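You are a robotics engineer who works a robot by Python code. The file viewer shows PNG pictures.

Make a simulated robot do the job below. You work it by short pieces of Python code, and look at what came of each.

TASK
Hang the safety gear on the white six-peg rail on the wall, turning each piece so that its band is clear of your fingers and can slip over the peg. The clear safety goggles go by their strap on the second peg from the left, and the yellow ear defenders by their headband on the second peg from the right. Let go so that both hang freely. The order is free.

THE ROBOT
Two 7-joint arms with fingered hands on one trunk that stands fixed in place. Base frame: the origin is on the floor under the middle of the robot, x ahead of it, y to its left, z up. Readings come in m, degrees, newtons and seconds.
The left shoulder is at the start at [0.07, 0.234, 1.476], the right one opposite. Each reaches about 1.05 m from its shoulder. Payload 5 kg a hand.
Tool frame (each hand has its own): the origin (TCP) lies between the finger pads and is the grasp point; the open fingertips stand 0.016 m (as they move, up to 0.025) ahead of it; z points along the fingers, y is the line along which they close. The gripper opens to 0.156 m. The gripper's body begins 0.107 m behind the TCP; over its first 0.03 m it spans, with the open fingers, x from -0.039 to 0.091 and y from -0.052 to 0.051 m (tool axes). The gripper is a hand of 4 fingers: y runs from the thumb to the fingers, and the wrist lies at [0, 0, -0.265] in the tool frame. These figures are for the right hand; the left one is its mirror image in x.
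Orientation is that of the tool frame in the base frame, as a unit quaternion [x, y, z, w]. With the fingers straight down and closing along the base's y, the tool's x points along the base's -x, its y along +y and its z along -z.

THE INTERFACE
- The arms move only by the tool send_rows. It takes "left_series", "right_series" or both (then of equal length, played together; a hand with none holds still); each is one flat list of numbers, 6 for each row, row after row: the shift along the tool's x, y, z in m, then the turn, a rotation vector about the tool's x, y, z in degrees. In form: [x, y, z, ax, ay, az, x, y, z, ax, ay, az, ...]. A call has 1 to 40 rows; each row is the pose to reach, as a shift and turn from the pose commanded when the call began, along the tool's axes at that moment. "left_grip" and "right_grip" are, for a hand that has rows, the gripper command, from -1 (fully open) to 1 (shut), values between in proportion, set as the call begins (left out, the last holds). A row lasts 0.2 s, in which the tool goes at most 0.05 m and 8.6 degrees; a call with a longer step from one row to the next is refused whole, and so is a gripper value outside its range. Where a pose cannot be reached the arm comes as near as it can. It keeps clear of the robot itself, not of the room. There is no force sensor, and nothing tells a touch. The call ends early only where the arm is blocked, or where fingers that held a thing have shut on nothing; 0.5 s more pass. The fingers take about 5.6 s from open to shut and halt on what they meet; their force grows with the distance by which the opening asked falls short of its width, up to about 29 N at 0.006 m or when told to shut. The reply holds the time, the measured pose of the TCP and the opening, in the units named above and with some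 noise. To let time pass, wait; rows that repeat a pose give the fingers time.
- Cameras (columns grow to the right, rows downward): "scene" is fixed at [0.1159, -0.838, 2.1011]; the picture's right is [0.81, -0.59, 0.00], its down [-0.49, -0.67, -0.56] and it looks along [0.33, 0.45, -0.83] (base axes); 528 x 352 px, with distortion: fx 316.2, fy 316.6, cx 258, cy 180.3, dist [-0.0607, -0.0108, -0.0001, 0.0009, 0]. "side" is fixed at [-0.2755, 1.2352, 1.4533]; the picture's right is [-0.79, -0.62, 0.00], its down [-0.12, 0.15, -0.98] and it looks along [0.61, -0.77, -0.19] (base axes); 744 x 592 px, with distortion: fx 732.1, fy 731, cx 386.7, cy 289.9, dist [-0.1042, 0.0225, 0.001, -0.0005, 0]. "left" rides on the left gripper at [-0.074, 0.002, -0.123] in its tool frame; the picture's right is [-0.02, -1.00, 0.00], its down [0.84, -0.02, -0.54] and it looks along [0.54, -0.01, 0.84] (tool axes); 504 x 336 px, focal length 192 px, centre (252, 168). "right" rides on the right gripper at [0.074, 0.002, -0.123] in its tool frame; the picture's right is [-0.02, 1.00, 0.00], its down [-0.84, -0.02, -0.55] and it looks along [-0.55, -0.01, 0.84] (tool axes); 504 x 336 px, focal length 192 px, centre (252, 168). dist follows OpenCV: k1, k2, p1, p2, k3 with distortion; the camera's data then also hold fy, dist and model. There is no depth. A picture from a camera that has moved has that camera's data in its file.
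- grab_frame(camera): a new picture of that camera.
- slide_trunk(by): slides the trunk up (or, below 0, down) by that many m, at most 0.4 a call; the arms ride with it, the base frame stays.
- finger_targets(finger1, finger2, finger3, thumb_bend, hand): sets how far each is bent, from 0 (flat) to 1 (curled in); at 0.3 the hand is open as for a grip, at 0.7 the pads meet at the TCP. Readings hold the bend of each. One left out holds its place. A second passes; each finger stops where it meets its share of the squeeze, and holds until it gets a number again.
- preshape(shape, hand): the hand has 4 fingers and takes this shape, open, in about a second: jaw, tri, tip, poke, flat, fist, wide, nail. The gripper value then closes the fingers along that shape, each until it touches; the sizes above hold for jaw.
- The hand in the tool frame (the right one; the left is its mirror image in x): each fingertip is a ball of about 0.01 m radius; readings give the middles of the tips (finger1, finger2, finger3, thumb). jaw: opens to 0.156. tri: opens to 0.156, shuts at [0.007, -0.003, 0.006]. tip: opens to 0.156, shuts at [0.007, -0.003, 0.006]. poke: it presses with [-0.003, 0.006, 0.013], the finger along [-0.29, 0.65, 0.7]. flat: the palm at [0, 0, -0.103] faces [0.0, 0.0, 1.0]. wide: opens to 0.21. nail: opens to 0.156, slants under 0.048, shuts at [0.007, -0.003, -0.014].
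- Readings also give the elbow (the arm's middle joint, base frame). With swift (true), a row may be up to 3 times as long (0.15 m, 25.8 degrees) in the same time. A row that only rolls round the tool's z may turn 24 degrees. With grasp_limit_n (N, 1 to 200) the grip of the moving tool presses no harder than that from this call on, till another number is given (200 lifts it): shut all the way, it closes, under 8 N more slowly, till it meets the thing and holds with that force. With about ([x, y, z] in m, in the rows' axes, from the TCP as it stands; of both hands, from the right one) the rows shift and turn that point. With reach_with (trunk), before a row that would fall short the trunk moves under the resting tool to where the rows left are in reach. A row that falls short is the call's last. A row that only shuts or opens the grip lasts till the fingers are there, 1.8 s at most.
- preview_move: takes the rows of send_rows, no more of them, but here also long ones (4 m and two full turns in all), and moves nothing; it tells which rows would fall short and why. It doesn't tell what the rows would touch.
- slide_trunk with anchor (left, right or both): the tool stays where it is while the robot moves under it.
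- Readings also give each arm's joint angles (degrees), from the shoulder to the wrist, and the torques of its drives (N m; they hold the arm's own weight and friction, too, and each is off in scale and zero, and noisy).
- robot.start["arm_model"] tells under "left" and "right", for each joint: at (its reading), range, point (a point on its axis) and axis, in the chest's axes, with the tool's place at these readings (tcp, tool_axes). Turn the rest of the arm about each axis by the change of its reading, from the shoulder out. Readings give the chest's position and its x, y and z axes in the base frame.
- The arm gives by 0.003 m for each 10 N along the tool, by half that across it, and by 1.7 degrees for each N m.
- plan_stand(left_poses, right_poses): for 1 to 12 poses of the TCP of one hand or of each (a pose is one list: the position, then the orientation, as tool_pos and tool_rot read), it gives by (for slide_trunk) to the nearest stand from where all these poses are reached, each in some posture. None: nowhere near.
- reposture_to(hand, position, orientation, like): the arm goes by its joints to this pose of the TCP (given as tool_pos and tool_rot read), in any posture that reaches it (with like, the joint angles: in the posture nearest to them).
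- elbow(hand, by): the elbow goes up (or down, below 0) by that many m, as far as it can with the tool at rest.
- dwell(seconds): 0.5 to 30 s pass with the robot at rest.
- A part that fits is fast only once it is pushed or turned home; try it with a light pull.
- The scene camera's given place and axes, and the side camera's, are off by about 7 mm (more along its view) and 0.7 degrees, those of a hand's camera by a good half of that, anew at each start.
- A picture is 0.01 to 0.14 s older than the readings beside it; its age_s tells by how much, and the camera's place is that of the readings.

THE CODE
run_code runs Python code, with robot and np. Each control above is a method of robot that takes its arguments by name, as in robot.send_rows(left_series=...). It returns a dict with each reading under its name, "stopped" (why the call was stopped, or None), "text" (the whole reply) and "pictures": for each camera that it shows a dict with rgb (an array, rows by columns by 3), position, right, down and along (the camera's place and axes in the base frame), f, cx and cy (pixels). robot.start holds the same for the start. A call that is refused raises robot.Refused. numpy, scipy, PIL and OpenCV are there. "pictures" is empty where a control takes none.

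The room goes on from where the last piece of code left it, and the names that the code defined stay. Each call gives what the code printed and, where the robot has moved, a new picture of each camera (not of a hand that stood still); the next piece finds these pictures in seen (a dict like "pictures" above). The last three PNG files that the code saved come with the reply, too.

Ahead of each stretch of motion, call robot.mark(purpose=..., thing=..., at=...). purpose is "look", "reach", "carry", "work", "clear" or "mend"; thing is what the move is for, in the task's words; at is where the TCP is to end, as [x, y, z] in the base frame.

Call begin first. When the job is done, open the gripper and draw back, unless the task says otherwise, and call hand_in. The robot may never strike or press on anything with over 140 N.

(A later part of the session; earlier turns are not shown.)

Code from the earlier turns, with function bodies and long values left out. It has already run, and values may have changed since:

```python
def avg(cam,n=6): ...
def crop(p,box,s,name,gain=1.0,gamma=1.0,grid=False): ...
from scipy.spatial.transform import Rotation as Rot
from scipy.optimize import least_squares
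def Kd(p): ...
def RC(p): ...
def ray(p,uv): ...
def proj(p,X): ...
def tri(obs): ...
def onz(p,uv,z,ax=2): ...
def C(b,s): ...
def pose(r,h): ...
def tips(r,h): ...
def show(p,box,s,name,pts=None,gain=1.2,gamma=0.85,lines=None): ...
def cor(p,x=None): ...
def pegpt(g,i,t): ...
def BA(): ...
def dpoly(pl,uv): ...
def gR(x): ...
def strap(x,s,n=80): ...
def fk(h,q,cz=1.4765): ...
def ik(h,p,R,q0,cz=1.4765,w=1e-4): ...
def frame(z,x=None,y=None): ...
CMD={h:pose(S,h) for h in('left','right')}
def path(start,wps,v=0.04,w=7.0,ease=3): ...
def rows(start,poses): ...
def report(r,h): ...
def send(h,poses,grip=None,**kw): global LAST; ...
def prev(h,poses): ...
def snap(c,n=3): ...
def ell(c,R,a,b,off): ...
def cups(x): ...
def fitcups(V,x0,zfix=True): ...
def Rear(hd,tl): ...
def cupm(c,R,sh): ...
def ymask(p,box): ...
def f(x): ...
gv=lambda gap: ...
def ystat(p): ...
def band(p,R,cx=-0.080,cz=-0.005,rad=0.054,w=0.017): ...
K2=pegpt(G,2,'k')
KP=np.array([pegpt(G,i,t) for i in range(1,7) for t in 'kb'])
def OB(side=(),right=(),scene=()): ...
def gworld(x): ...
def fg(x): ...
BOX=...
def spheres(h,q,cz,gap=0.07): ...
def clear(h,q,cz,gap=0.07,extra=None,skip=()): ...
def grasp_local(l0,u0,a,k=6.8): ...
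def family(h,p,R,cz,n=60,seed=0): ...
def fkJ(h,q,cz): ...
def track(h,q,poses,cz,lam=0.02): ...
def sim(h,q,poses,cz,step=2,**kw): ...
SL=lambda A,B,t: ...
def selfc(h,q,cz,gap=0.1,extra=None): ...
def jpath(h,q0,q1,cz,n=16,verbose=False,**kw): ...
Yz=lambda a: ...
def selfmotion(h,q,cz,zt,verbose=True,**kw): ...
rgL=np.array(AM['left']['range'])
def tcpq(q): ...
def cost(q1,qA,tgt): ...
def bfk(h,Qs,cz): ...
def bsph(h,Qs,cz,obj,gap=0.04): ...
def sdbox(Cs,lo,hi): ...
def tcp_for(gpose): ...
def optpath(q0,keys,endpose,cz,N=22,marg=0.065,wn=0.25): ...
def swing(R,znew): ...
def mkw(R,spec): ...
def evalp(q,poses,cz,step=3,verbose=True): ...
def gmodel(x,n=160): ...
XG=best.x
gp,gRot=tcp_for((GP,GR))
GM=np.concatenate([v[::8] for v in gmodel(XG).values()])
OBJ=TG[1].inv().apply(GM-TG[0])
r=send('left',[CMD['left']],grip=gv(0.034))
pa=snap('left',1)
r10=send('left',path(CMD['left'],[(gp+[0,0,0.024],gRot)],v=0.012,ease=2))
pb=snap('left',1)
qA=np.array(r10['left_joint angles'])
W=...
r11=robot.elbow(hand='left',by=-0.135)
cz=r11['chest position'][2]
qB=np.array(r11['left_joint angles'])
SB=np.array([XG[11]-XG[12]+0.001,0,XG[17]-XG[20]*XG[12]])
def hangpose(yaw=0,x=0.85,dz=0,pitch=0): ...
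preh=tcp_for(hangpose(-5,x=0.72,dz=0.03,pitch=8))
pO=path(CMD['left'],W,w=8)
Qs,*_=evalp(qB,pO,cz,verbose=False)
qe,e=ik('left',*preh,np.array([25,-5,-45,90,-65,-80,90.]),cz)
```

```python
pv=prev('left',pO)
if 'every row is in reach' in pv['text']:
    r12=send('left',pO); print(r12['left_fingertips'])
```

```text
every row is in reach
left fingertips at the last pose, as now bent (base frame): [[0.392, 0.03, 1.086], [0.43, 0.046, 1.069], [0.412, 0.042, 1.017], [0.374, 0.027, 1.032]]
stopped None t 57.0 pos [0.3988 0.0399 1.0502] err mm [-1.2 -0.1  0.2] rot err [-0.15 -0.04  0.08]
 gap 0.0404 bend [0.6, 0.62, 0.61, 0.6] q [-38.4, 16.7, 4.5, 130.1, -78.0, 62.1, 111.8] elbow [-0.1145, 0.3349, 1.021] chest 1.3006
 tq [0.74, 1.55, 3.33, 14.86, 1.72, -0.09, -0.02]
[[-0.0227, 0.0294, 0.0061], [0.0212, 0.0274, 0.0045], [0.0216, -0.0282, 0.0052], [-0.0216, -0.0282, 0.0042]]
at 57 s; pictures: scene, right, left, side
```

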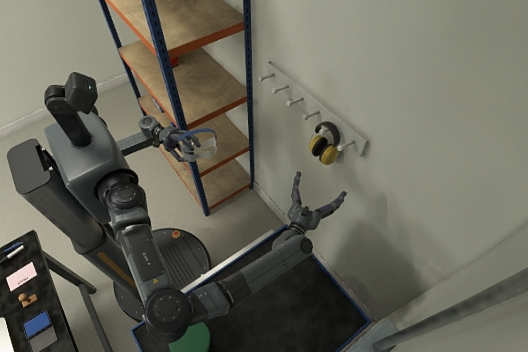

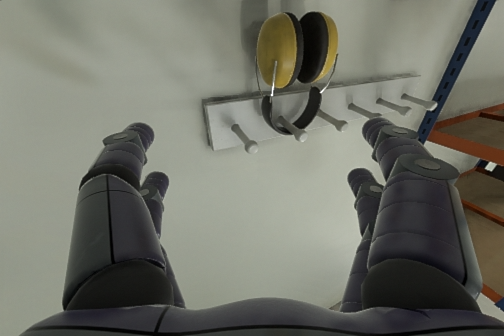

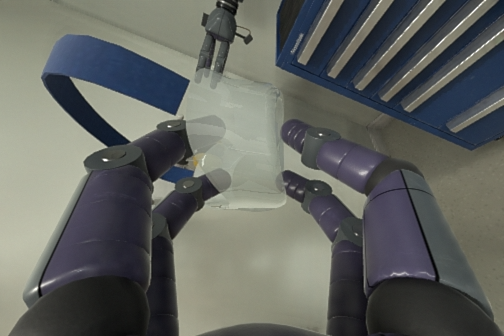

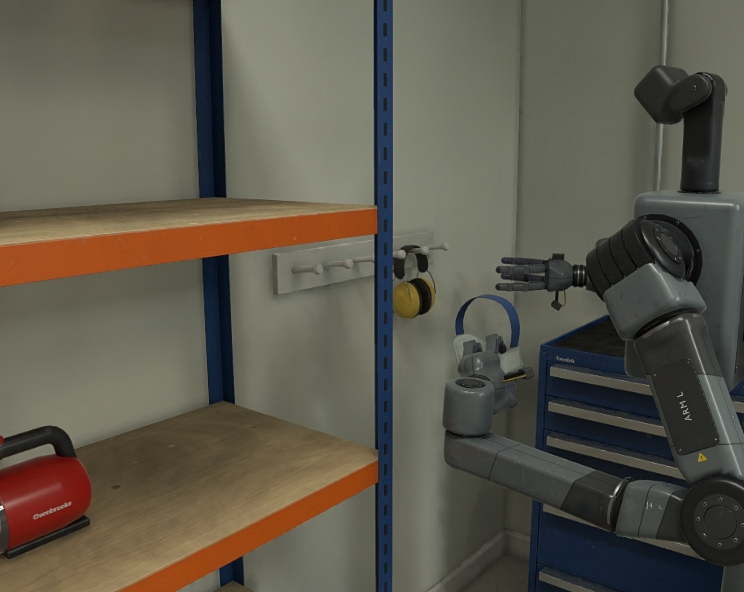

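```python
cz=r12['chest position'][2]; q0=np.array(r12['left_joint angles'])
YW,PT=-8,8
preh=tcp_for(hangpose(YW,x=0.745,dz=0.028,pitch=PT))
qe,e=ik('left',*preh,np.array([30,-2,-58,80,-65,-85,97.]),cz); print(qe.round(0),e)
wps=[]
for t in np.linspace(0,1,9)[1:-1]:
    q=q0+(qe-q0)*t; q[3]+=9*np.sin(np.pi*t); q[0]-=6*np.sin(np.pi*t); p,R,J=fk('left',q,cz); wps.append((p,R))
pH=path(CMD['left'],wps+[preh],w=7); print(len(pH))
Qs,*_=evalp(q0,pH,cz,step=2)
pI=path(preh,[tcp_for(hangpose(YW,x=0.825,dz=0.026,pitch=PT)),tcp_for(hangpose(YW,x=0.845,dz=0.0,pitch=PT))],v=0.02)
_=evalp(Qs[-1],pI,cz,step=4)
_=prev('left',pH+pI)
```

```text
[ 30.  -3. -57.  80. -64. -86.  96.] 6.3329856612948434e-06
18
0 [0.41 0.04 1.05] [-37  16   4 130 -78  60 112] 0.0 el [-0.11  0.33  1.01] wr [0.31 0.28 1.06] {'post': 0.088, 's1': 0.097, 's2': 0.25, 'pegs': 0.284} 0.102
2 [0.47 0.03 1.08] [-33   9   0 128 -81  52 112] 0.0 el [-0.09  0.29  0.99] wr [0.32 0.26 1.06] {'post': 0.079, 's1': 0.087, 's2': 0.249, 'pegs': 0.228} 0.078
4 [0.53 0.03 1.1 ] [-29   1  -4 125 -84  41 112] 0.0 el [-0.07  0.24  0.98] wr [0.35 0.22 1.06] {'post': 0.081, 's1': 0.089, 's2': 0.246, 'pegs': 0.163} 0.054
6 [0.59 0.03 1.11] [-24  -7  -8 121 -91  29 113] 0.0 el [-0.04  0.19  0.97] wr [0.37 0.17 1.06] {'post': 0.101, 's1': 0.114, 's2': 0.227, 'pegs': 0.106} 0.039
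8 [0.65 0.03 1.11] [ -20  -16  -11  115 -102   16  119] 0.0 el [-0.01  0.13  0.97] wr [0.4  0.11 1.07] {'post': 0.144, 's1': 0.158, 's2': 0.22, 'pegs': 0.06} 0.033
10 [0.7  0.01 1.09] [ -14  -21  -10  112 -151    8  163] 0.009 el [0.02 0.1  0.98] wr [0.43 0.04 1.07] {'post': 0.164, 's1': 0.176, 's2': 0.237, 'pegs': 0.032} 0.029
12 [ 0.72 -0.02  1.08] [ -10  -21   -9  105 -159    1  168] 0.068 el [0.04 0.1  0.97] wr [0.46 0.02 1.04] {'post': 0.179, 's1': 0.183, 's2': 0.257, 'pegs': 0.026} 0.032
14 [ 0.73 -0.03  1.08] [  5 -21 -31  88 -89 -50  93] 0.0 el [0.12 0.09 0.98] wr [ 0.48 -0.1   1.1 ] {'post': 0.296, 's1': 0.264, 's2': 0.267, 'pegs': 0.018} 0.024
16 [ 0.73 -0.03  1.1 ] [ 12 -21 -34  80 -92 -64  93] 0.0 el [0.16 0.09 0.99] wr [ 0.49 -0.14  1.11] {'post': 0.273, 's1': 0.273, 's2': 0.258, 'pegs': 0.033} 0.023
17 [ 0.73 -0.02  1.1 ] [ 13 -21 -35  79 -92 -67  92] 0.0 el [0.17 0.09 0.99] wr [ 0.5  -0.15  1.11] {'post': 0.267, 's1': 0.271, 's2': 0.256, 'pegs': 0.037} 0.023
min {'post': 0.077, 's1': 0.085, 's2': 0.219, 'pegs': 0.015} 0.022
0 [ 0.73 -0.02  1.1 ] [ 14 -21 -34  78 -91 -67  93] 0.0 el [0.17 0.09 1.  ] wr [ 0.5  -0.15  1.11] {'post': 0.263, 's1': 0.266, 's2': 0.256, 'pegs': 0.031} 0.025
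4 [ 0.8  -0.02  1.1 ] [ 26 -21 -31  64 -87 -66  97] 0.0 el [0.24 0.09 1.02] wr [ 0.57 -0.15  1.11] {'post': 0.215, 's1': 0.225, 's2': 0.257, 'pegs': -0.016} 0.049
7 [ 0.83 -0.02  1.08] [ 30 -21 -30  57 -87 -65 102] 0.0 el [0.25 0.09 1.03] wr [ 0.6  -0.15  1.09] {'post': 0.201, 's1': 0.215, 's2': 0.271, 'pegs': -0.019} 0.061
min {'post': 0.201, 's1': 0.215, 's2': 0.256, 'pegs': -0.019} 0.025
left hand would fall short: row 14 (row 14: the arm would meet the robot's body; short by 0.01 m and 7.0 degrees; another posture of the arm reaches the last pose; with reach_with the robot looks for a place from which the rows are in reach)
left fingertips at the last pose, as now bent (base frame): [[0.841, -0.032, 1.11], [0.819, 0.004, 1.096], [0.825, -0.01, 1.043], [0.845, -0.047, 1.055]]
at 57 s; pictures: scene, side
```

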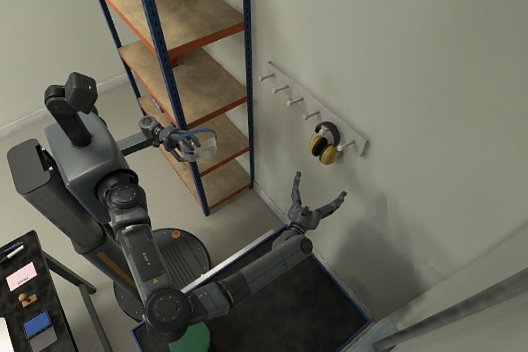

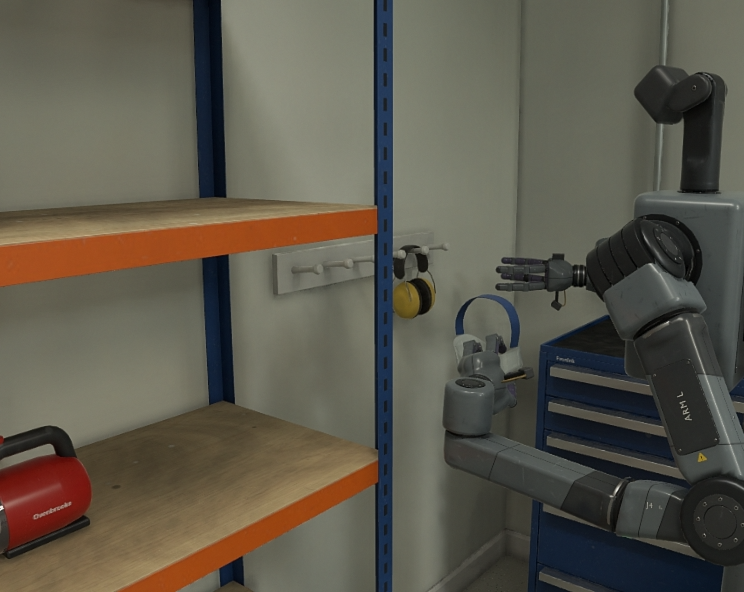

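```python
def optpath2(q0,qe,endpose,cz,N=14,q2min=-4,wn=0.6):
    X0=np.array([q0+(qe-q0)*t for t in np.linspace(0,1,N+1)[1:]])
    l=rgL[:,0]+10; l[1]=q2min; lo=np.tile(l,N); hi=np.tile(rgL[:,1]-6,N)
    def f(x):
        Qs=np.r_[[q0],x.reshape(N,7)]; Cs,rs,p,R,J,A=bsph('left',Qs,cz,OBJ); res=[]
        for n,m in(('post',.07),('s1',.07),('pegs',.04)): res.append(100*np.maximum(0,m-(sdbox(Cs,*BOX[n])-rs).min(1)))
        dq=np.diff(Qs,axis=0); res+= [0.012*dq.ravel(),0.05*np.diff(dq,axis=0).ravel(),6*np.diff(p,axis=0).ravel()]
        Jm=np.concatenate([np.cross(A,p[:,None]-J),A],2).transpose(0,2,1); n=np.linalg.svd(Jm)[2][:,-1]
        n=n*np.sign(np.linalg.det(np.concatenate([Jm,n[:,None]],1)))[:,None]; res.append(wn*((n[:-1]+n[1:])/2*dq).sum(1))
        res+=[300*(p[-1]-endpose[0]),100*Rot.from_matrix(R[-1]@endpose[1].as_matrix().T).as_rotvec()]
        return np.concatenate(res)
    r=least_squares(f,np.clip(X0.ravel(),lo+.1,hi-.1),bounds=(lo,hi),x_scale=10,max_nfev=80); print('cost',r.cost)
    return np.r_[[q0],r.x.reshape(N,7)]
YW=-12
preh=tcp_for(hangpose(YW,x=0.74,dz=0.028,pitch=PT))
QP=optpath2(q0,qe,preh,cz,q2min=-6)
for q in QP:
    p,R,J=fk('left',q,cz); print(q.round(0).astype(int),p.round(2),R.apply([0,0,1]).round(2),R.apply([0,1,0]).round(2),J[3].round(2))
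pH=path(CMD['left'],[fk('left',q,cz)[:2] for q in QP[1:-1]]+[preh],w=7); print(len(pH))
Qs,*_=evalp(q0,pH,cz,step=2)
pI=path(preh,[tcp_for(hangpose(YW,x=0.825,dz=0.026,pitch=PT)),tcp_for(hangpose(YW,x=0.845,dz=0.0,pitch=PT))],v=0.02)
_=evalp(Qs[-1],pI,cz,step=4)
_=prev('left',pH+pI)
```

```text
cost 1.159766745409957
[-38  17   4 130 -78  62 112] [0.4  0.04 1.05] [ 0.35 -0.93 -0.05] [0.32 0.07 0.95] [-0.11  0.34  1.02]
[-37   8   2 126 -70  56 118] [0.45 0.06 1.07] [ 0.53 -0.83  0.16] [0.43 0.43 0.8 ] [-0.11  0.28  1.  ]
[-34   1   0 122 -66  48 126] [0.5  0.09 1.08] [ 0.68 -0.68  0.27] [0.46 0.69 0.56] [-0.1   0.24  0.99]
[-31  -4  -2 119 -66  37 134] [0.55 0.1  1.07] [ 0.81 -0.52  0.26] [0.42 0.83 0.36] [-0.08  0.21  0.98]
[-27  -6  -5 118 -71  24 141] [0.6  0.11 1.06] [ 0.9  -0.39  0.19] [0.33 0.91 0.25] [-0.06  0.2   0.98]
[-23  -6  -9 116 -77  10 147] [0.63 0.11 1.06] [ 0.96 -0.25  0.13] [0.22 0.95 0.23] [-0.04  0.19  0.97]
[-19  -2 -14 115 -80  -2 150] [0.65 0.1  1.06] [ 0.98 -0.17  0.1 ] [0.14 0.96 0.24] [-0.02  0.22  0.96]
[-15   4 -20 113 -74 -11 148] [0.67 0.08 1.07] [ 0.98 -0.16  0.08] [0.14 0.96 0.23] [0.01 0.24 0.95]
[-10   7 -25 113 -64 -19 142] [0.68 0.06 1.07] [ 0.98 -0.17  0.05] [0.15 0.96 0.22] [0.04 0.26 0.95]
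[ -5   9 -31 112 -56 -28 134] [0.69 0.04 1.07] [ 0.99 -0.15 -0.01] [0.15 0.96 0.24] [0.07 0.27 0.95]
[  0   8 -35 111 -51 -38 125] [0.7  0.02 1.07] [ 0.99 -0.1  -0.1 ] [0.13 0.94 0.32] [0.1  0.26 0.95]
[  5   4 -39 108 -51 -49 116] [0.71 0.01 1.06] [ 0.98 -0.02 -0.17] [0.1  0.88 0.46] [0.12 0.24 0.95]
[  9   0 -43 103 -55 -59 108] [ 0.71 -0.01  1.06] [ 0.97  0.11 -0.21] [0.05 0.76 0.65] [0.15 0.21 0.96]
[ 14  -3 -46  95 -63 -69 100] [ 0.71 -0.02  1.07] [ 0.95  0.27 -0.18] [0.   0.56 0.83] [0.18 0.19 0.97]
[ 21  -6 -49  84 -72 -77  92] [ 0.72 -0.02  1.1 ] [ 0.91  0.42 -0.04] [-0.08  0.27  0.96] [0.22 0.17 0.99]
26
0 [0.4  0.04 1.05] [-38  16   4 130 -77  62 113] 0.0 el [-0.11  0.33  1.01] wr [0.31 0.29 1.06] {'post': 0.091, 's1': 0.099, 's2': 0.253, 'pegs': 0.29} 0.103
2 [0.43 0.05 1.06] [-38  11   3 127 -73  59 115] 0.0 el [-0.11  0.3   1.01] wr [0.31 0.29 1.04] {'post': 0.091, 's1': 0.096, 's2': 0.255, 'pegs': 0.259} 0.082
4 [0.46 0.07 1.07] [-36   6   2 125 -69  55 120] 0.0 el [-0.11  0.27  1.  ] wr [0.31 0.28 1.02] {'post': 0.084, 's1': 0.095, 's2': 0.225, 'pegs': 0.222} 0.059
6 [0.5  0.08 1.07] [-35   1   1 122 -66  49 125] 0.0 el [-0.1   0.24  0.99] wr [0.32 0.27 1.01] {'post': 0.074, 's1': 0.094, 's2': 0.203, 'pegs': 0.186} 0.042
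8 [0.54 0.1  1.07] [-32  -3  -1 120 -66  40 132] 0.0 el [-0.09  0.21  0.99] wr [0.33 0.25 1.  ] {'post': 0.07, 's1': 0.088, 's2': 0.194, 'pegs': 0.165} 0.033
10 [0.59 0.11 1.06] [-28  -6  -4 118 -70  26 140] 0.0 el [-0.06  0.19  0.98] wr [0.36 0.22 1.01] {'post': 0.074, 's1': 0.089, 's2': 0.199, 'pegs': 0.167} 0.034
12 [0.64 0.11 1.06] [-22  -6 -10 115 -81   6 149] 0.0 el [-0.03  0.19  0.97] wr [0.39 0.16 1.03] {'post': 0.102, 's1': 0.122, 's2': 0.203, 'pegs': 0.155} 0.044
14 [0.69 0.05 1.07] [ -6   9 -30 112 -58 -26 136] 0.0 el [0.06 0.27 0.95] wr [0.43 0.09 1.07] {'post': 0.163, 's1': 0.169, 's2': 0.228, 'pegs': 0.097} 0.094
16 [0.7  0.01 1.07] [  3   6 -38 109 -50 -44 120] 0.0 el [0.11 0.25 0.95] wr [0.44 0.03 1.1 ] {'post': 0.201, 's1': 0.191, 's2': 0.25, 'pegs': 0.064} 0.083
18 [ 0.71 -0.    1.06] [  8   2 -42 105 -53 -56 111] 0.0 el [0.14 0.23 0.96] wr [ 0.45 -0.02  1.12] {'post': 0.205, 's1': 0.207, 's2': 0.261, 'pegs': 0.051} 0.067
20 [ 0.71 -0.01  1.07] [ 12  -1 -45  99 -59 -65 104] 0.0 el [0.17 0.2  0.96] wr [ 0.46 -0.06  1.12] {'post': 0.211, 's1': 0.212, 's2': 0.265, 'pegs': 0.043} 0.058
22 [ 0.71 -0.02  1.08] [ 16  -4 -48  92 -65 -72  98] 0.0 el [0.19 0.19 0.97] wr [ 0.47 -0.1   1.12] {'post': 0.201, 's1': 0.202, 's2': 0.263, 'pegs': 0.038} 0.055
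24 [ 0.72 -0.02  1.1 ] [ 21  -5 -49  86 -70 -76  93] 0.0 el [0.21 0.18 0.98] wr [ 0.48 -0.13  1.11] {'post': 0.184, 's1': 0.187, 's2': 0.257, 'pegs': 0.038} 0.058
25 [ 0.72 -0.02  1.1 ] [ 22  -6 -50  84 -71 -77  93] 0.0 el [0.22 0.17 0.99] wr [ 0.48 -0.13  1.11] {'post': 0.18, 's1': 0.183, 's2': 0.256, 'pegs': 0.038} 0.059
min {'post': 0.07, 's1': 0.086, 's2': 0.194, 'pegs': 0.037} 0.032
0 [ 0.73 -0.02  1.1 ] [ 23  -6 -49  83 -71 -77  93] 0.0 el [0.22 0.17 0.99] wr [ 0.49 -0.13  1.11] {'post': 0.177, 's1': 0.181, 's2': 0.256, 'pegs': 0.031} 0.06
4 [ 0.8  -0.02  1.1 ] [ 31  -9 -46  70 -69 -72  97] 0.0 el [0.27 0.16 1.02] wr [ 0.56 -0.13  1.11] {'post': 0.15, 's1': 0.161, 's2': 0.256, 'pegs': -0.016} 0.078
7 [ 0.83 -0.02  1.08] [ 34  -9 -46  63 -69 -70 102] 0.0 el [0.28 0.15 1.03] wr [ 0.59 -0.13  1.09] {'post': 0.143, 's1': 0.158, 's2': 0.271, 'pegs': -0.019} 0.085
min {'post': 0.143, 's1': 0.158, 's2': 0.256, 'pegs': -0.019} 0.06
every row is in reach
left fingertips at the last pose, as now bent (base frame): [[0.838, -0.032, 1.11], [0.82, 0.006, 1.096], [0.824, -0.009, 1.043], [0.842, -0.047, 1.055]]
at 57 s; pictures: scene, side
```

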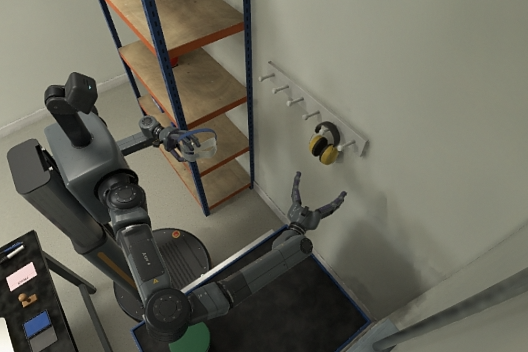

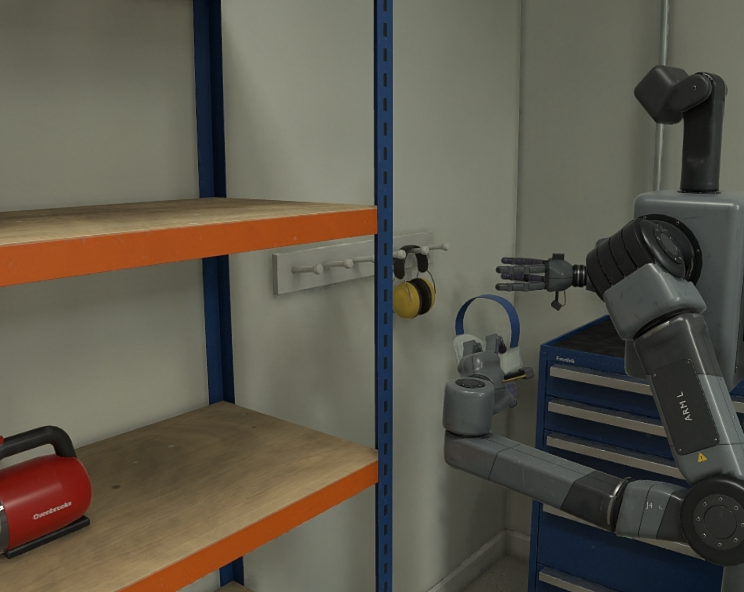

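```python
pH_alt=pH
def simple(dz,pit,dy,roll=0):
    w=[]
    for t in(0.25,0.5,0.75):
        b=np.sin(np.pi*t); s=1-(1-t)**2
        p=CMD['left'][0]*(1-s)+preh[0]*s+b*np.array([0,dy,dz]); R=SL(CMD['left'][1],preh[1],t)
        R=swing(R,R.apply([0,0,1])+[0,0,b*np.tan(np.radians(pit))])*Rot.from_euler('z',-roll*b,degrees=True); w.append((p,R))
    return path(CMD['left'],w+[preh],w=7)
out=[]
for dz in(0,-0.04):
  for pit in(0,8,16,24):
    for dy in(0.0,0.04):
      for roll in(0,):
        ps=simple(dz,pit,dy,roll); tr=track('left',q0,ps,cz); Qs=np.array([t[0] for t in tr]); Cs,rs,*_=bsph('left',Qs,cz,OBJ)
        print(dz,pit,dy,len(ps),Qs[-1].round(0),'minq2',Qs[:,1].min().round(0),'maxstep',np.abs(np.diff(Qs,axis=0)).max().round(0),'err',round(max(t[1] for t in tr),3),[round(float((sdbox(Cs,*BOX[n])-rs).min()),3) for n in('post','pegs')])
```

```text
0 0 0.0 16 [  9. -21. -34.  84. -92. -61.  90.] minq2 -21.0 maxstep 43.0 err 0.117 [0.057, 0.03]
0 0 0.04 16 [  9. -21. -34.  84. -92. -61.  90.] minq2 -21.0 maxstep 67.0 err 0.092 [0.041, 0.027]
0 8 0.0 16 [  -9.  -21.  -12.   97. -149.  -20.  139.] minq2 -21.0 maxstep 30.0 err 0.144 [0.069, 0.035]
0 8 0.04 16 [ -10.  -21.  -10.   99. -162.  -17.  152.] minq2 -21.0 maxstep 20.0 err 0.145 [0.057, 0.034]
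0 16 0.0 17 [  9. -21. -34.  84. -92. -61.  90.] minq2 -21.0 maxstep 57.0 err 0.035 [0.075, 0.036]
0 16 0.04 17 [  9. -21. -34.  84. -93. -60.  90.] minq2 -21.0 maxstep 38.0 err 0.021 [0.066, 0.036]
0 24 0.0 18 [   6.  -21.  -33.  104.   97.   60. -111.] minq2 -21.0 maxstep 64.0 err 0.0 [0.076, 0.038]
0 24 0.04 18 [   6.  -21.  -33.  104.   97.   60. -111.] minq2 -21.0 maxstep 90.0 err 0.003 [0.064, 0.038]
-0.04 0 0.0 16 [  9. -20. -35.  84. -91. -62.  90.] minq2 -20.0 maxstep 56.0 err 0.141 [0.063, 0.037]
-0.04 0 0.04 16 [  9. -21. -34.  84. -93. -61.  90.] minq2 -21.0 maxstep 70.0 err 0.057 [0.05, 0.027]
-0.04 8 0.0 16 [  9. -21. -34.  84. -93. -61.  90.] minq2 -21.0 maxstep 13.0 err 0.0 [0.072, 0.031]
-0.04 8 0.04 16 [  9. -21. -34.  84. -93. -60.  90.] minq2 -21.0 maxstep 13.0 err 0.0 [0.062, 0.031]
-0.04 16 0.0 17 [   6.  -21.  -33.  104.   97.   60. -111.] minq2 -21.0 maxstep 97.0 err 0.016 [0.077, 0.036]
-0.04 16 0.04 17 [   6.  -21.  -33.  104.   97.   60. -111.] minq2 -21.0 maxstep 90.0 err 0.02 [0.066, 0.036]
-0.04 24 0.0 18 [   6.  -21.  -33.  104.   97.   60. -111.] minq2 -21.0 maxstep 48.0 err 0.0 [0.076, 0.038]
-0.04 24 0.04 18 [   6.  -21.  -33.  104.   97.   60. -111.] minq2 -21.0 maxstep 56.0 err 0.0 [0.065, 0.038]
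at 57 s; pictures: none, as the robot has not moved
```

```python
GOOD=[]
for roll in(-15,-25,-35,-45):
  for dz,pit in((-0.04,8),(-0.04,11),(-0.03,11),(-0.04,5)):
        ps=simple(dz,pit,0.02,roll); tr=track('left',q0,ps,cz); Qs=np.array([t[0] for t in tr]); Cs,rs,*_=bsph('left',Qs,cz,OBJ)
        ms=np.abs(np.diff(Qs,axis=0)).max(); er=max(t[1] for t in tr); ok=None
        if er<0.002 and ms<20: ok=robot.preview_move(left_series=rows(CMD['left'],ps+pI))['text'][:75]
        print(roll,dz,pit,len(ps),Qs[-1].round(0),'minq2',Qs[:,1].min().round(0),'maxstep',ms.round(0),'err',round(er,3),[round(float((sdbox(Cs,*BOX[n])-rs).min()),3) for n in('post','pegs')],repr(ok))
```

```text
-15 -0.04 8 17 [  9. -21. -34.  84. -92. -61.  90.] minq2 -21.0 maxstep 12.0 err 0.0 [0.068, 0.029] "left hand would fall short: row 12 (row 12: the arm would meet the robot's "
-15 -0.04 11 17 [  9. -21. -34.  84. -92. -61.  90.] minq2 -21.0 maxstep 53.0 err 0.0 [0.071, 0.031] None
-15 -0.03 11 17 [  9. -20. -34.  84. -92. -61.  90.] minq2 -21.0 maxstep 40.0 err 0.0 [0.07, 0.031] None
-15 -0.04 5 17 [  9. -21. -34.  84. -93. -61.  90.] minq2 -21.0 maxstep 63.0 err 0.036 [0.064, 0.026] None
-25 -0.04 8 18 [  9. -20. -34.  84. -92. -61.  90.] minq2 -20.0 maxstep 14.0 err 0.0 [0.069, 0.027] "left hand would fall short: row 14 (row 14: the arm would meet the robot's "
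-25 -0.04 11 18 [  9. -21. -34.  84. -93. -61.  90.] minq2 -21.0 maxstep 68.0 err 0.009 [0.072, 0.029] None
-25 -0.03 11 18 [  9. -20. -34.  84. -92. -61.  90.] minq2 -21.0 maxstep 51.0 err 0.008 [0.071, 0.029] None
-25 -0.04 5 18 [  9. -21. -34.  84. -93. -61.  90.] minq2 -21.0 maxstep 68.0 err 0.122 [0.066, 0.035] None
-35 -0.04 8 20 [  9. -21. -34.  84. -93. -61.  90.] minq2 -21.0 maxstep 11.0 err 0.0 [0.069, 0.026] "left hand would fall short: row 15 (row 15: the arm would meet the robot's "
-35 -0.04 11 20 [  9. -20. -34.  84. -92. -61.  90.] minq2 -21.0 maxstep 69.0 err 0.006 [0.072, 0.029] None
-35 -0.03 11 20 [  9. -21. -34.  84. -92. -61.  90.] minq2 -21.0 maxstep 54.0 err 0.004 [0.071, 0.029] None
-35 -0.04 5 20 [ -10.  -21.  -10.   98. -161.  -18.  151.] minq2 -21.0 maxstep 19.0 err 0.145 [0.066, 0.036] None
-45 -0.04 8 22 [  9. -21. -34.  84. -92. -61.  90.] minq2 -21.0 maxstep 11.0 err 0.0 [0.069, 0.025] "left hand would fall short: row 17 (row 17: the arm would meet the robot's "
-45 -0.04 11 22 [  9. -20. -34.  84. -92. -61.  90.] minq2 -20.0 maxstep 67.0 err 0.003 [0.071, 0.028] None
-45 -0.03 11 22 [  9. -21. -34.  84. -92. -61.  90.] minq2 -21.0 maxstep 51.0 err 0.002 [0.07, 0.028] None
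-45 -0.04 5 22 [  9. -21. -34.  84. -92. -61.  90.] minq2 -21.0 maxstep 60.0 err 0.096 [0.065, 0.027] None
at 57 s; pictures: scene, side
```

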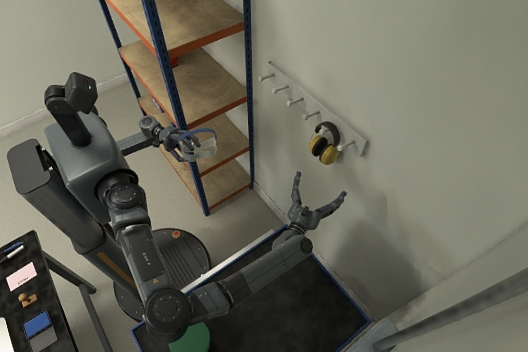

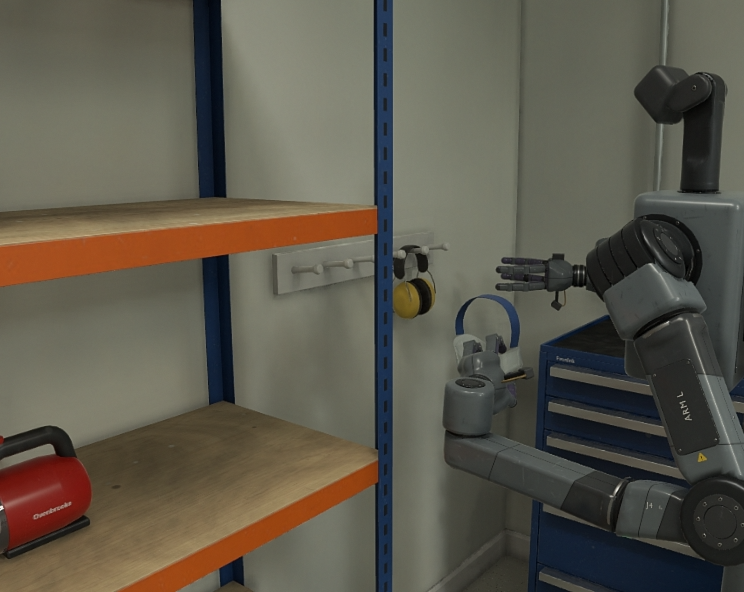

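```python
def optpath3(q0,qe,endpose,cz,N=16,q2min=-8,wn=0.6,wr=12):
    X0=np.array([q0+(qe-q0)*t for t in np.linspace(0,1,N+1)[1:]])
    l=rgL[:,0]+10; l[1]=q2min; lo=np.tile(l,N); hi=np.tile(rgL[:,1]-6,N)
    def f(x):
        Qs=np.r_[[q0],x.reshape(N,7)]; Cs,rs,p,R,J,A=bsph('left',Qs,cz,OBJ); res=[]
        for n,m in(('post',.07),('s1',.07),('pegs',.04)): res.append(100*np.maximum(0,m-(sdbox(Cs,*BOX[n])-rs).min(1)))
        dq=np.diff(Qs,axis=0); res+= [0.012*dq.ravel(),0.05*np.diff(dq,axis=0).ravel(),10*np.diff(p,axis=0).ravel(),wr*0.3*np.diff(R,axis=0).ravel()]
        Jm=np.concatenate([np.cross(A,p[:,None]-J),A],2).transpose(0,2,1); n=np.linalg.svd(Jm)[2][:,-1]
        n=n*np.sign(np.linalg.det(np.concatenate([Jm,n[:,None]],1)))[:,None]; res.append(wn*((n[:-1]+n[1:])/2*dq).sum(1))
        res+=[300*(p[-1]-endpose[0]),100*Rot.from_matrix(R[-1]@endpose[1].as_matrix().T).as_rotvec()]
        return np.concatenate(res)
    r=least_squares(f,np.clip(X0.ravel(),lo+.1,hi-.1),bounds=(lo,hi),x_scale=10,max_nfev=80); print('cost',r.cost)
    return np.r_[[q0],r.x.reshape(N,7)]
QP=optpath3(q0,qe,preh,cz)
for q in QP[::2]:
    p,R,J=fk('left',q,cz); print(q.round(0).astype(int),p.round(2),R.apply([0,0,1]).round(2),R.apply([0,1,0]).round(2),J[3].round(2))
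pH=path(CMD['left'],[fk('left',q,cz)[:2] for q in QP[1:-1]]+[preh],v=0.03,w=7); print(len(pH))
Qs,*_=evalp(q0,pH,cz,step=2); print(np.abs(np.diff(Qs,axis=0)).max())
for d in([3,0,-3,0,0,0,0],[-3,3,0,0,0,0,0],[3,-3,0,0,0,0,0]):
    qq=track('left',q0+d,[CMD['left']]*2+pH,cz); print(qq[-1][0].round(0),round(max(t[1] for t in qq[2:]),4))
_=prev('left',pH+pI)
```

```text
cost 7.183306180816643
[-38  17   4 130 -78  62 112] [0.4  0.04 1.05] [ 0.35 -0.93 -0.05] [0.32 0.07 0.95] [-0.11  0.34  1.02]
[-35   8   2 118 -71  60  99] [0.46 0.06 1.01] [ 0.5  -0.86  0.11] [0.25 0.26 0.93] [-0.1   0.28  1.  ]
[-32   1   0 114 -71  49  99] [0.52 0.07 0.99] [ 0.68 -0.72  0.14] [0.24 0.41 0.88] [-0.09  0.24  0.98]
[-22  -1  -6 112 -88  26 116] [0.61 0.05 1.01] [ 0.85 -0.52  0.04] [0.24 0.45 0.86] [-0.03  0.22  0.96]
[ -4  20 -31 106 -71 -12 117] [0.68 0.02 1.01] [ 0.93 -0.37  0.01] [0.18 0.47 0.86] [0.07 0.34 0.96]
[  9  19 -44 105 -48 -37  97] [ 0.72 -0.    1.02] [ 0.97 -0.2  -0.12] [0.2  0.45 0.87] [0.15 0.33 0.97]
[ 13   7 -49  98 -55 -57  92] [ 0.71 -0.03  1.03] [ 0.98  0.04 -0.19] [0.15 0.4  0.9 ] [0.17 0.25 0.96]
[ 16  -1 -51  91 -65 -70  93] [ 0.7  -0.04  1.06] [ 0.96  0.26 -0.13] [0.03 0.35 0.94] [0.19 0.2  0.97]
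[ 22  -5 -50  84 -71 -77  93] [ 0.72 -0.02  1.1 ] [ 0.91  0.42 -0.04] [-0.08  0.27  0.96] [0.22 0.18 0.99]
21
0 [0.41 0.04 1.04] [-38  16   4 128 -77  62 110] 0.0 el [-0.11  0.33  1.01] wr [0.31 0.29 1.05] {'post': 0.09, 's1': 0.095, 's2': 0.26, 'pegs': 0.291} 0.102
2 [0.44 0.06 1.02] [-35   9   3 120 -73  61 101] 0.0 el [-0.1   0.29  1.  ] wr [0.32 0.29 0.99] {'post': 0.079, 's1': 0.087, 's2': 0.289, 'pegs': 0.265} 0.075
4 [0.49 0.07 1.  ] [-33   2   2 114 -71  55  98] 0.0 el [-0.09  0.24  0.99] wr [0.33 0.27 0.96] {'post': 0.07, 's1': 0.072, 's2': 0.28, 'pegs': 0.223} 0.049
6 [0.55 0.06 1.  ] [-29  -2  -1 114 -77  42 105] 0.0 el [-0.07  0.22  0.98] wr [0.35 0.23 0.97] {'post': 0.069, 's1': 0.072, 's2': 0.278, 'pegs': 0.172} 0.041
8 [0.61 0.05 1.01] [-23  -3  -5 112 -88  30 115] 0.0 el [-0.04  0.21  0.97] wr [0.38 0.19 0.99] {'post': 0.073, 's1': 0.081, 's2': 0.28, 'pegs': 0.124} 0.051
10 [0.65 0.02 1.01] [-19 -10  -9 108 -99  17 117] 0.0 el [-0.01  0.17  0.96] wr [0.41 0.12 1.  ] {'post': 0.13, 's1': 0.134, 's2': 0.294, 'pegs': 0.091} 0.042
12 [0.71 0.01 1.02] [ -12  -21   -4  106 -132   21  141] 0.0 el [0.03 0.11 0.97] wr [0.45 0.09 1.03] {'post': 0.136, 's1': 0.138, 's2': 0.297, 'pegs': 0.054} 0.032
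14 [ 0.72 -0.02  1.03] [ -11  -21   -7  104 -151   12  158] 0.047 el [0.04 0.1  0.97] wr [0.46 0.04 1.03] {'post': 0.162, 's1': 0.165, 's2': 0.309, 'pegs': 0.054} 0.032
16 [ 0.71 -0.04  1.04] [ -14  -21  -10  103 -160    1  161] 0.097 el [0.02 0.1  0.98] wr [0.44 0.01 1.01] {'post': 0.188, 's1': 0.188, 's2': 0.31, 'pegs': 0.064} 0.029
18 [ 0.71 -0.03  1.08] [  3 -21 -34  87 -91 -55  90] 0.013 el [0.12 0.09 0.98] wr [ 0.46 -0.12  1.1 ] {'post': 0.308, 's1': 0.27, 's2': 0.278, 'pegs': 0.04} 0.024
20 [ 0.72 -0.02  1.1 ] [  9 -21 -34  84 -93 -61  90] 0.0 el [0.14 0.09 0.99] wr [ 0.48 -0.13  1.11] {'post': 0.287, 's1': 0.275, 's2': 0.256, 'pegs': 0.038} 0.022
20 [ 0.72 -0.02  1.1 ] [  9 -21 -34  84 -93 -61  90] 0.0 el [0.14 0.09 0.99] wr [ 0.48 -0.13  1.11] {'post': 0.287, 's1': 0.275, 's2': 0.256, 'pegs': 0.038} 0.022
min {'post': 0.069, 's1': 0.071, 's2': 0.256, 'pegs': 0.038} 0.022
68.97294325701142
[ -11.  -21.  -10.   99. -162.  -17.  152.] 0.1456
[  -5.  -20.  -23.   91. -113.  -34.  105.] 0.1442
[  9. -21. -34.  84. -93. -60.  90.] 0.0969
every row is in reach
left fingertips at the last pose, as now bent (base frame): [[0.838, -0.032, 1.11], [0.82, 0.006, 1.096], [0.824, -0.009, 1.043], [0.842, -0.047, 1.055]]
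at 57 s; pictures: scene, side
```

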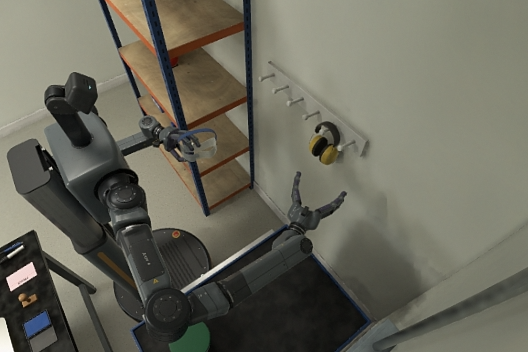

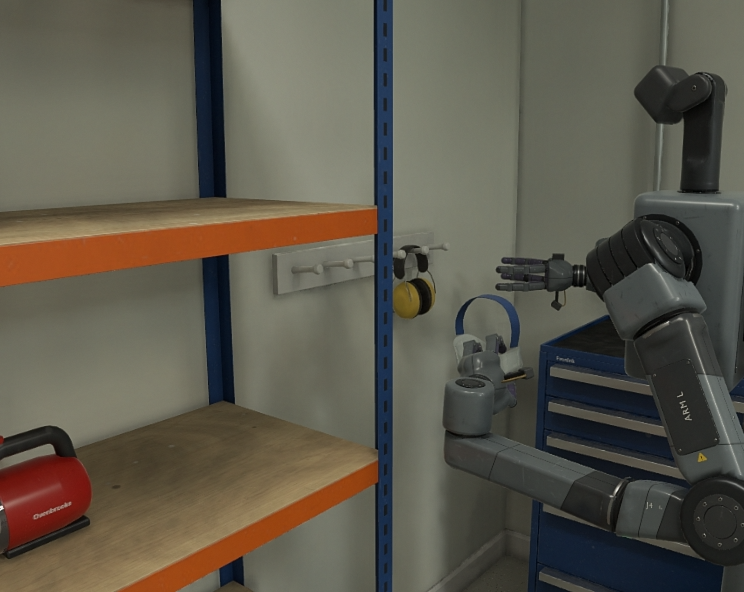

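```python
def robust(qs,ps):
    o=[]
    for d in([0,0,0,0,0,0,0],[0,6,0,0,6,0,0],[0,-6,0,0,-6,0,0]):
        qq=track('left',qs+np.array(d),[CMD['left']]*3+ps,cz)[3:]; Qs=np.array([t[0] for t in qq]); Cs,rs,*_=bsph('left',Qs,cz,OBJ)
        o.append((int(Qs[:,1].min()),int(np.abs(np.diff(Qs,axis=0)).max()),round(float(max(t[1] for t in qq)),3),int(Qs[-1,5]),round(float((sdbox(Cs,*BOX['post'])-rs).min()),3)))
    return o
print('alt',robust(q0,pH_alt))
for q2 in(32,42):
    qs,e=ik('left',*CMD['left'],np.array([-36,q2,-2,130,-78+(q2-17)*1.3,52,105.]),cz); print(qs.round(0),fk('left',qs,cz)[2][3].round(3))
    for dz in(0,-0.02):
        for pit in(0,6,12):
            print('  ',dz,pit,robust(qs,simple(dz,pit,-0.01)))
```

```text
alt [(-6, 17, 0.0, -77, 0.07), (-6, 15, 0.0, -75, 0.07), (-20, 50, 0.063, -60, 0.07)]
[-40.  34.  -0. 131. -64.  48. 106.] [-0.092  0.431  1.057]
   0 0 [(-16, 22, 0.159, -14, 0.049), (-18, 33, 0.151, -16, 0.042), (-18, 64, 0.143, -52, 0.054)]
   0 6 [(-20, 50, 0.072, -60, 0.072), (-4, 22, 0.0, -78, 0.076), (-19, 16, 0.149, -16, 0.07)]
   0 12 [(-20, 11, 0.002, -60, 0.079), (-20, 27, 0.004, -61, 0.079), (-20, 27, 0.003, -60, 0.078)]
   -0.02 0 [(-20, 67, 0.095, -60, 0.056), (-19, 28, 0.15, -15, 0.05), (-20, 19, 0.147, -17, 0.06)]
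   -0.02 6 [(-20, 46, 0.087, -60, 0.076), (-7, 17, 0.0, -74, 0.079), (-18, 20, 0.152, -15, 0.074)]
   -0.02 12 [(-20, 62, 0.007, -61, 0.079), (-20, 57, 0.009, -60, 0.079), (-20, 66, 0.005, -61, 0.079)]
[-41.  42.  -2. 132. -57.  41. 100.] [-0.077  0.468  1.081]
   0 0 [(3, 20, 0.0, -88, 0.066), (2, 16, 0.0, -86, 0.075), (-18, 33, 0.151, -18, 0.042)]
   0 6 [(-5, 16, 0.0, -77, 0.079), (-6, 13, 0.0, -75, 0.079), (-4, 22, 0.0, -78, 0.076)]
   0 12 [(-20, 27, 0.004, -61, 0.079), (-20, 34, 0.002, -61, 0.079), (-20, 27, 0.003, -61, 0.079)]
   -0.02 0 [(1, 18, 0.0, -86, 0.069), (0, 15, 0.0, -84, 0.078), (-19, 28, 0.15, -15, 0.049)]
   -0.02 6 [(-9, 13, 0.0, -73, 0.079), (-11, 11, 0.0, -70, 0.079), (-7, 16, 0.0, -74, 0.079)]
   -0.02 12 [(-20, 50, 0.01, -61, 0.079), (-20, 42, 0.011, -61, 0.079), (-20, 57, 0.009, -60, 0.079)]
at 57 s; pictures: none, as the robot has not moved
```

```python
fin=tcp_for(hangpose(YW,x=0.845,dz=0.0,pitch=PT))
robot.mark(purpose='carry',thing='clear safety goggles',at=[float(x) for x in fin[0]])
r=robot.elbow(hand='left',by=0.065); report(r,'left'); q0=np.array(r['left_joint angles'])
pH=simple(-0.01,5,-0.01); rb_=robust(q0,pH); print(rb_)
_=evalp(q0,pH,cz,step=4)
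pv=prev('left',pH+pI)
if 'every row is in reach' in pv['text'] and rb_[0][2]<0.002 and rb_[0][0]>-13:
    r13=send('left',pH); print(r13['left_fingertips'])
    P13={c:snap(c,2) for c in ['side','right','scene','left']}; Q13={c:cor(P13[c]) for c in P13}
    def ghand(r,TG=TG):
        p,R=pose(r,'left'); return [p+R.apply(TG[1].inv().apply(v-TG[0])) for v in gmodel(XG).values()]
    L=ghand(r13)
    show(Q13['left'],(0,0,400,280),3,'a.png',gain=1.0,gamma=0.8,lines=L,pts=KP)
    show(Q13['side'],(280,215,440,360),7,'b.png',gain=1.3,gamma=0.9,lines=L,pts=KP)
    show(Q13['scene'],(215,55,315,145),10,'c.png',gain=1.3,gamma=0.9,lines=L,pts=KP)
```

```text
stopped None t 58.5 pos [0.3991 0.0402 1.05  ] err mm [-0.9  0.2  0. ] rot err [ 0.04 -0.16  0.05]
 gap 0.0404 bend [0.6, 0.62, 0.61, 0.6] q [-41.2, 41.2, -1.7, 131.6, -57.4, 42.0, 100.9] elbow [-0.079, 0.4636, 1.0791] chest 1.299
 tq [1.17, 5.03, 5.89, 14.38, 1.1, 0.37, 0.02]
[(-4, 18, 0.0, -78, 0.079), (-6, 13, 0.0, -76, 0.079), (-18, 26, 0.153, -16, 0.074)]
0 [0.41 0.04 1.05] [-39  41  -4 131 -58  40 102] 0.0 el [-0.07  0.46  1.07] wr [0.31 0.28 1.06] {'post': 0.09, 's1': 0.107, 's2': 0.248, 'pegs': 0.283} 0.147
4 [0.55 0.   1.07] [-16  37 -23 124 -73   8 116] 0.0 el [0.02 0.43 1.01] wr [0.36 0.19 1.06] {'post': 0.084, 's1': 0.094, 's2': 0.249, 'pegs': 0.146} 0.152
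8 [ 0.66 -0.02  1.08] [ 12  30 -51 113 -58 -39 100] 0.0 el [0.15 0.39 0.99] wr [0.41 0.05 1.07] {'post': 0.135, 's1': 0.14, 's2': 0.29, 'pegs': 0.052} 0.147
12 [ 0.71 -0.03  1.1 ] [ 19   6 -53  95 -65 -66  93] 0.0 el [0.2  0.24 0.97] wr [ 0.45 -0.08  1.1 ] {'post': 0.168, 's1': 0.17, 's2': 0.266, 'pegs': 0.028} 0.081
15 [ 0.72 -0.02  1.1 ] [ 23  -4 -51  84 -70 -78  93] 0.0 el [0.23 0.18 0.99] wr [ 0.48 -0.13  1.11] {'post': 0.171, 's1': 0.175, 's2': 0.256, 'pegs': 0.038} 0.063
min {'post': 0.079, 's1': 0.089, 's2': 0.242, 'pegs': 0.028} 0.063
every row is in reach
left fingertips at the last pose, as now bent (base frame): [[0.838, -0.032, 1.11], [0.82, 0.006, 1.096], [0.824, -0.009, 1.043], [0.842, -0.047, 1.055]]
stopped None t 62.5 pos [ 0.7216 -0.023   1.1049] err mm [0.1757 0.5937 1.6124] rot err [ 0.04 -0.12 -0.15]
 gap 0.0403 bend [0.6, 0.62, 0.61, 0.6] q [23.5, -4.1, -51.5, 84.7, -69.3, -78.8, 92.9] elbow [0.2288, 0.182, 0.9889] chest 1.3009
 tq [18.25, -12.17, 3.65, 14.33, -1.86, 0.57, 0.08]
[[-0.0227, 0.0294, 0.0061], [0.0221, 0.0256, 0.0047], [0.0216, -0.0282, 0.0052], [-0.0216, -0.0282, 0.0042]]
at 62 s; pictures: scene, left, side, a.png, b.png, c.png
```

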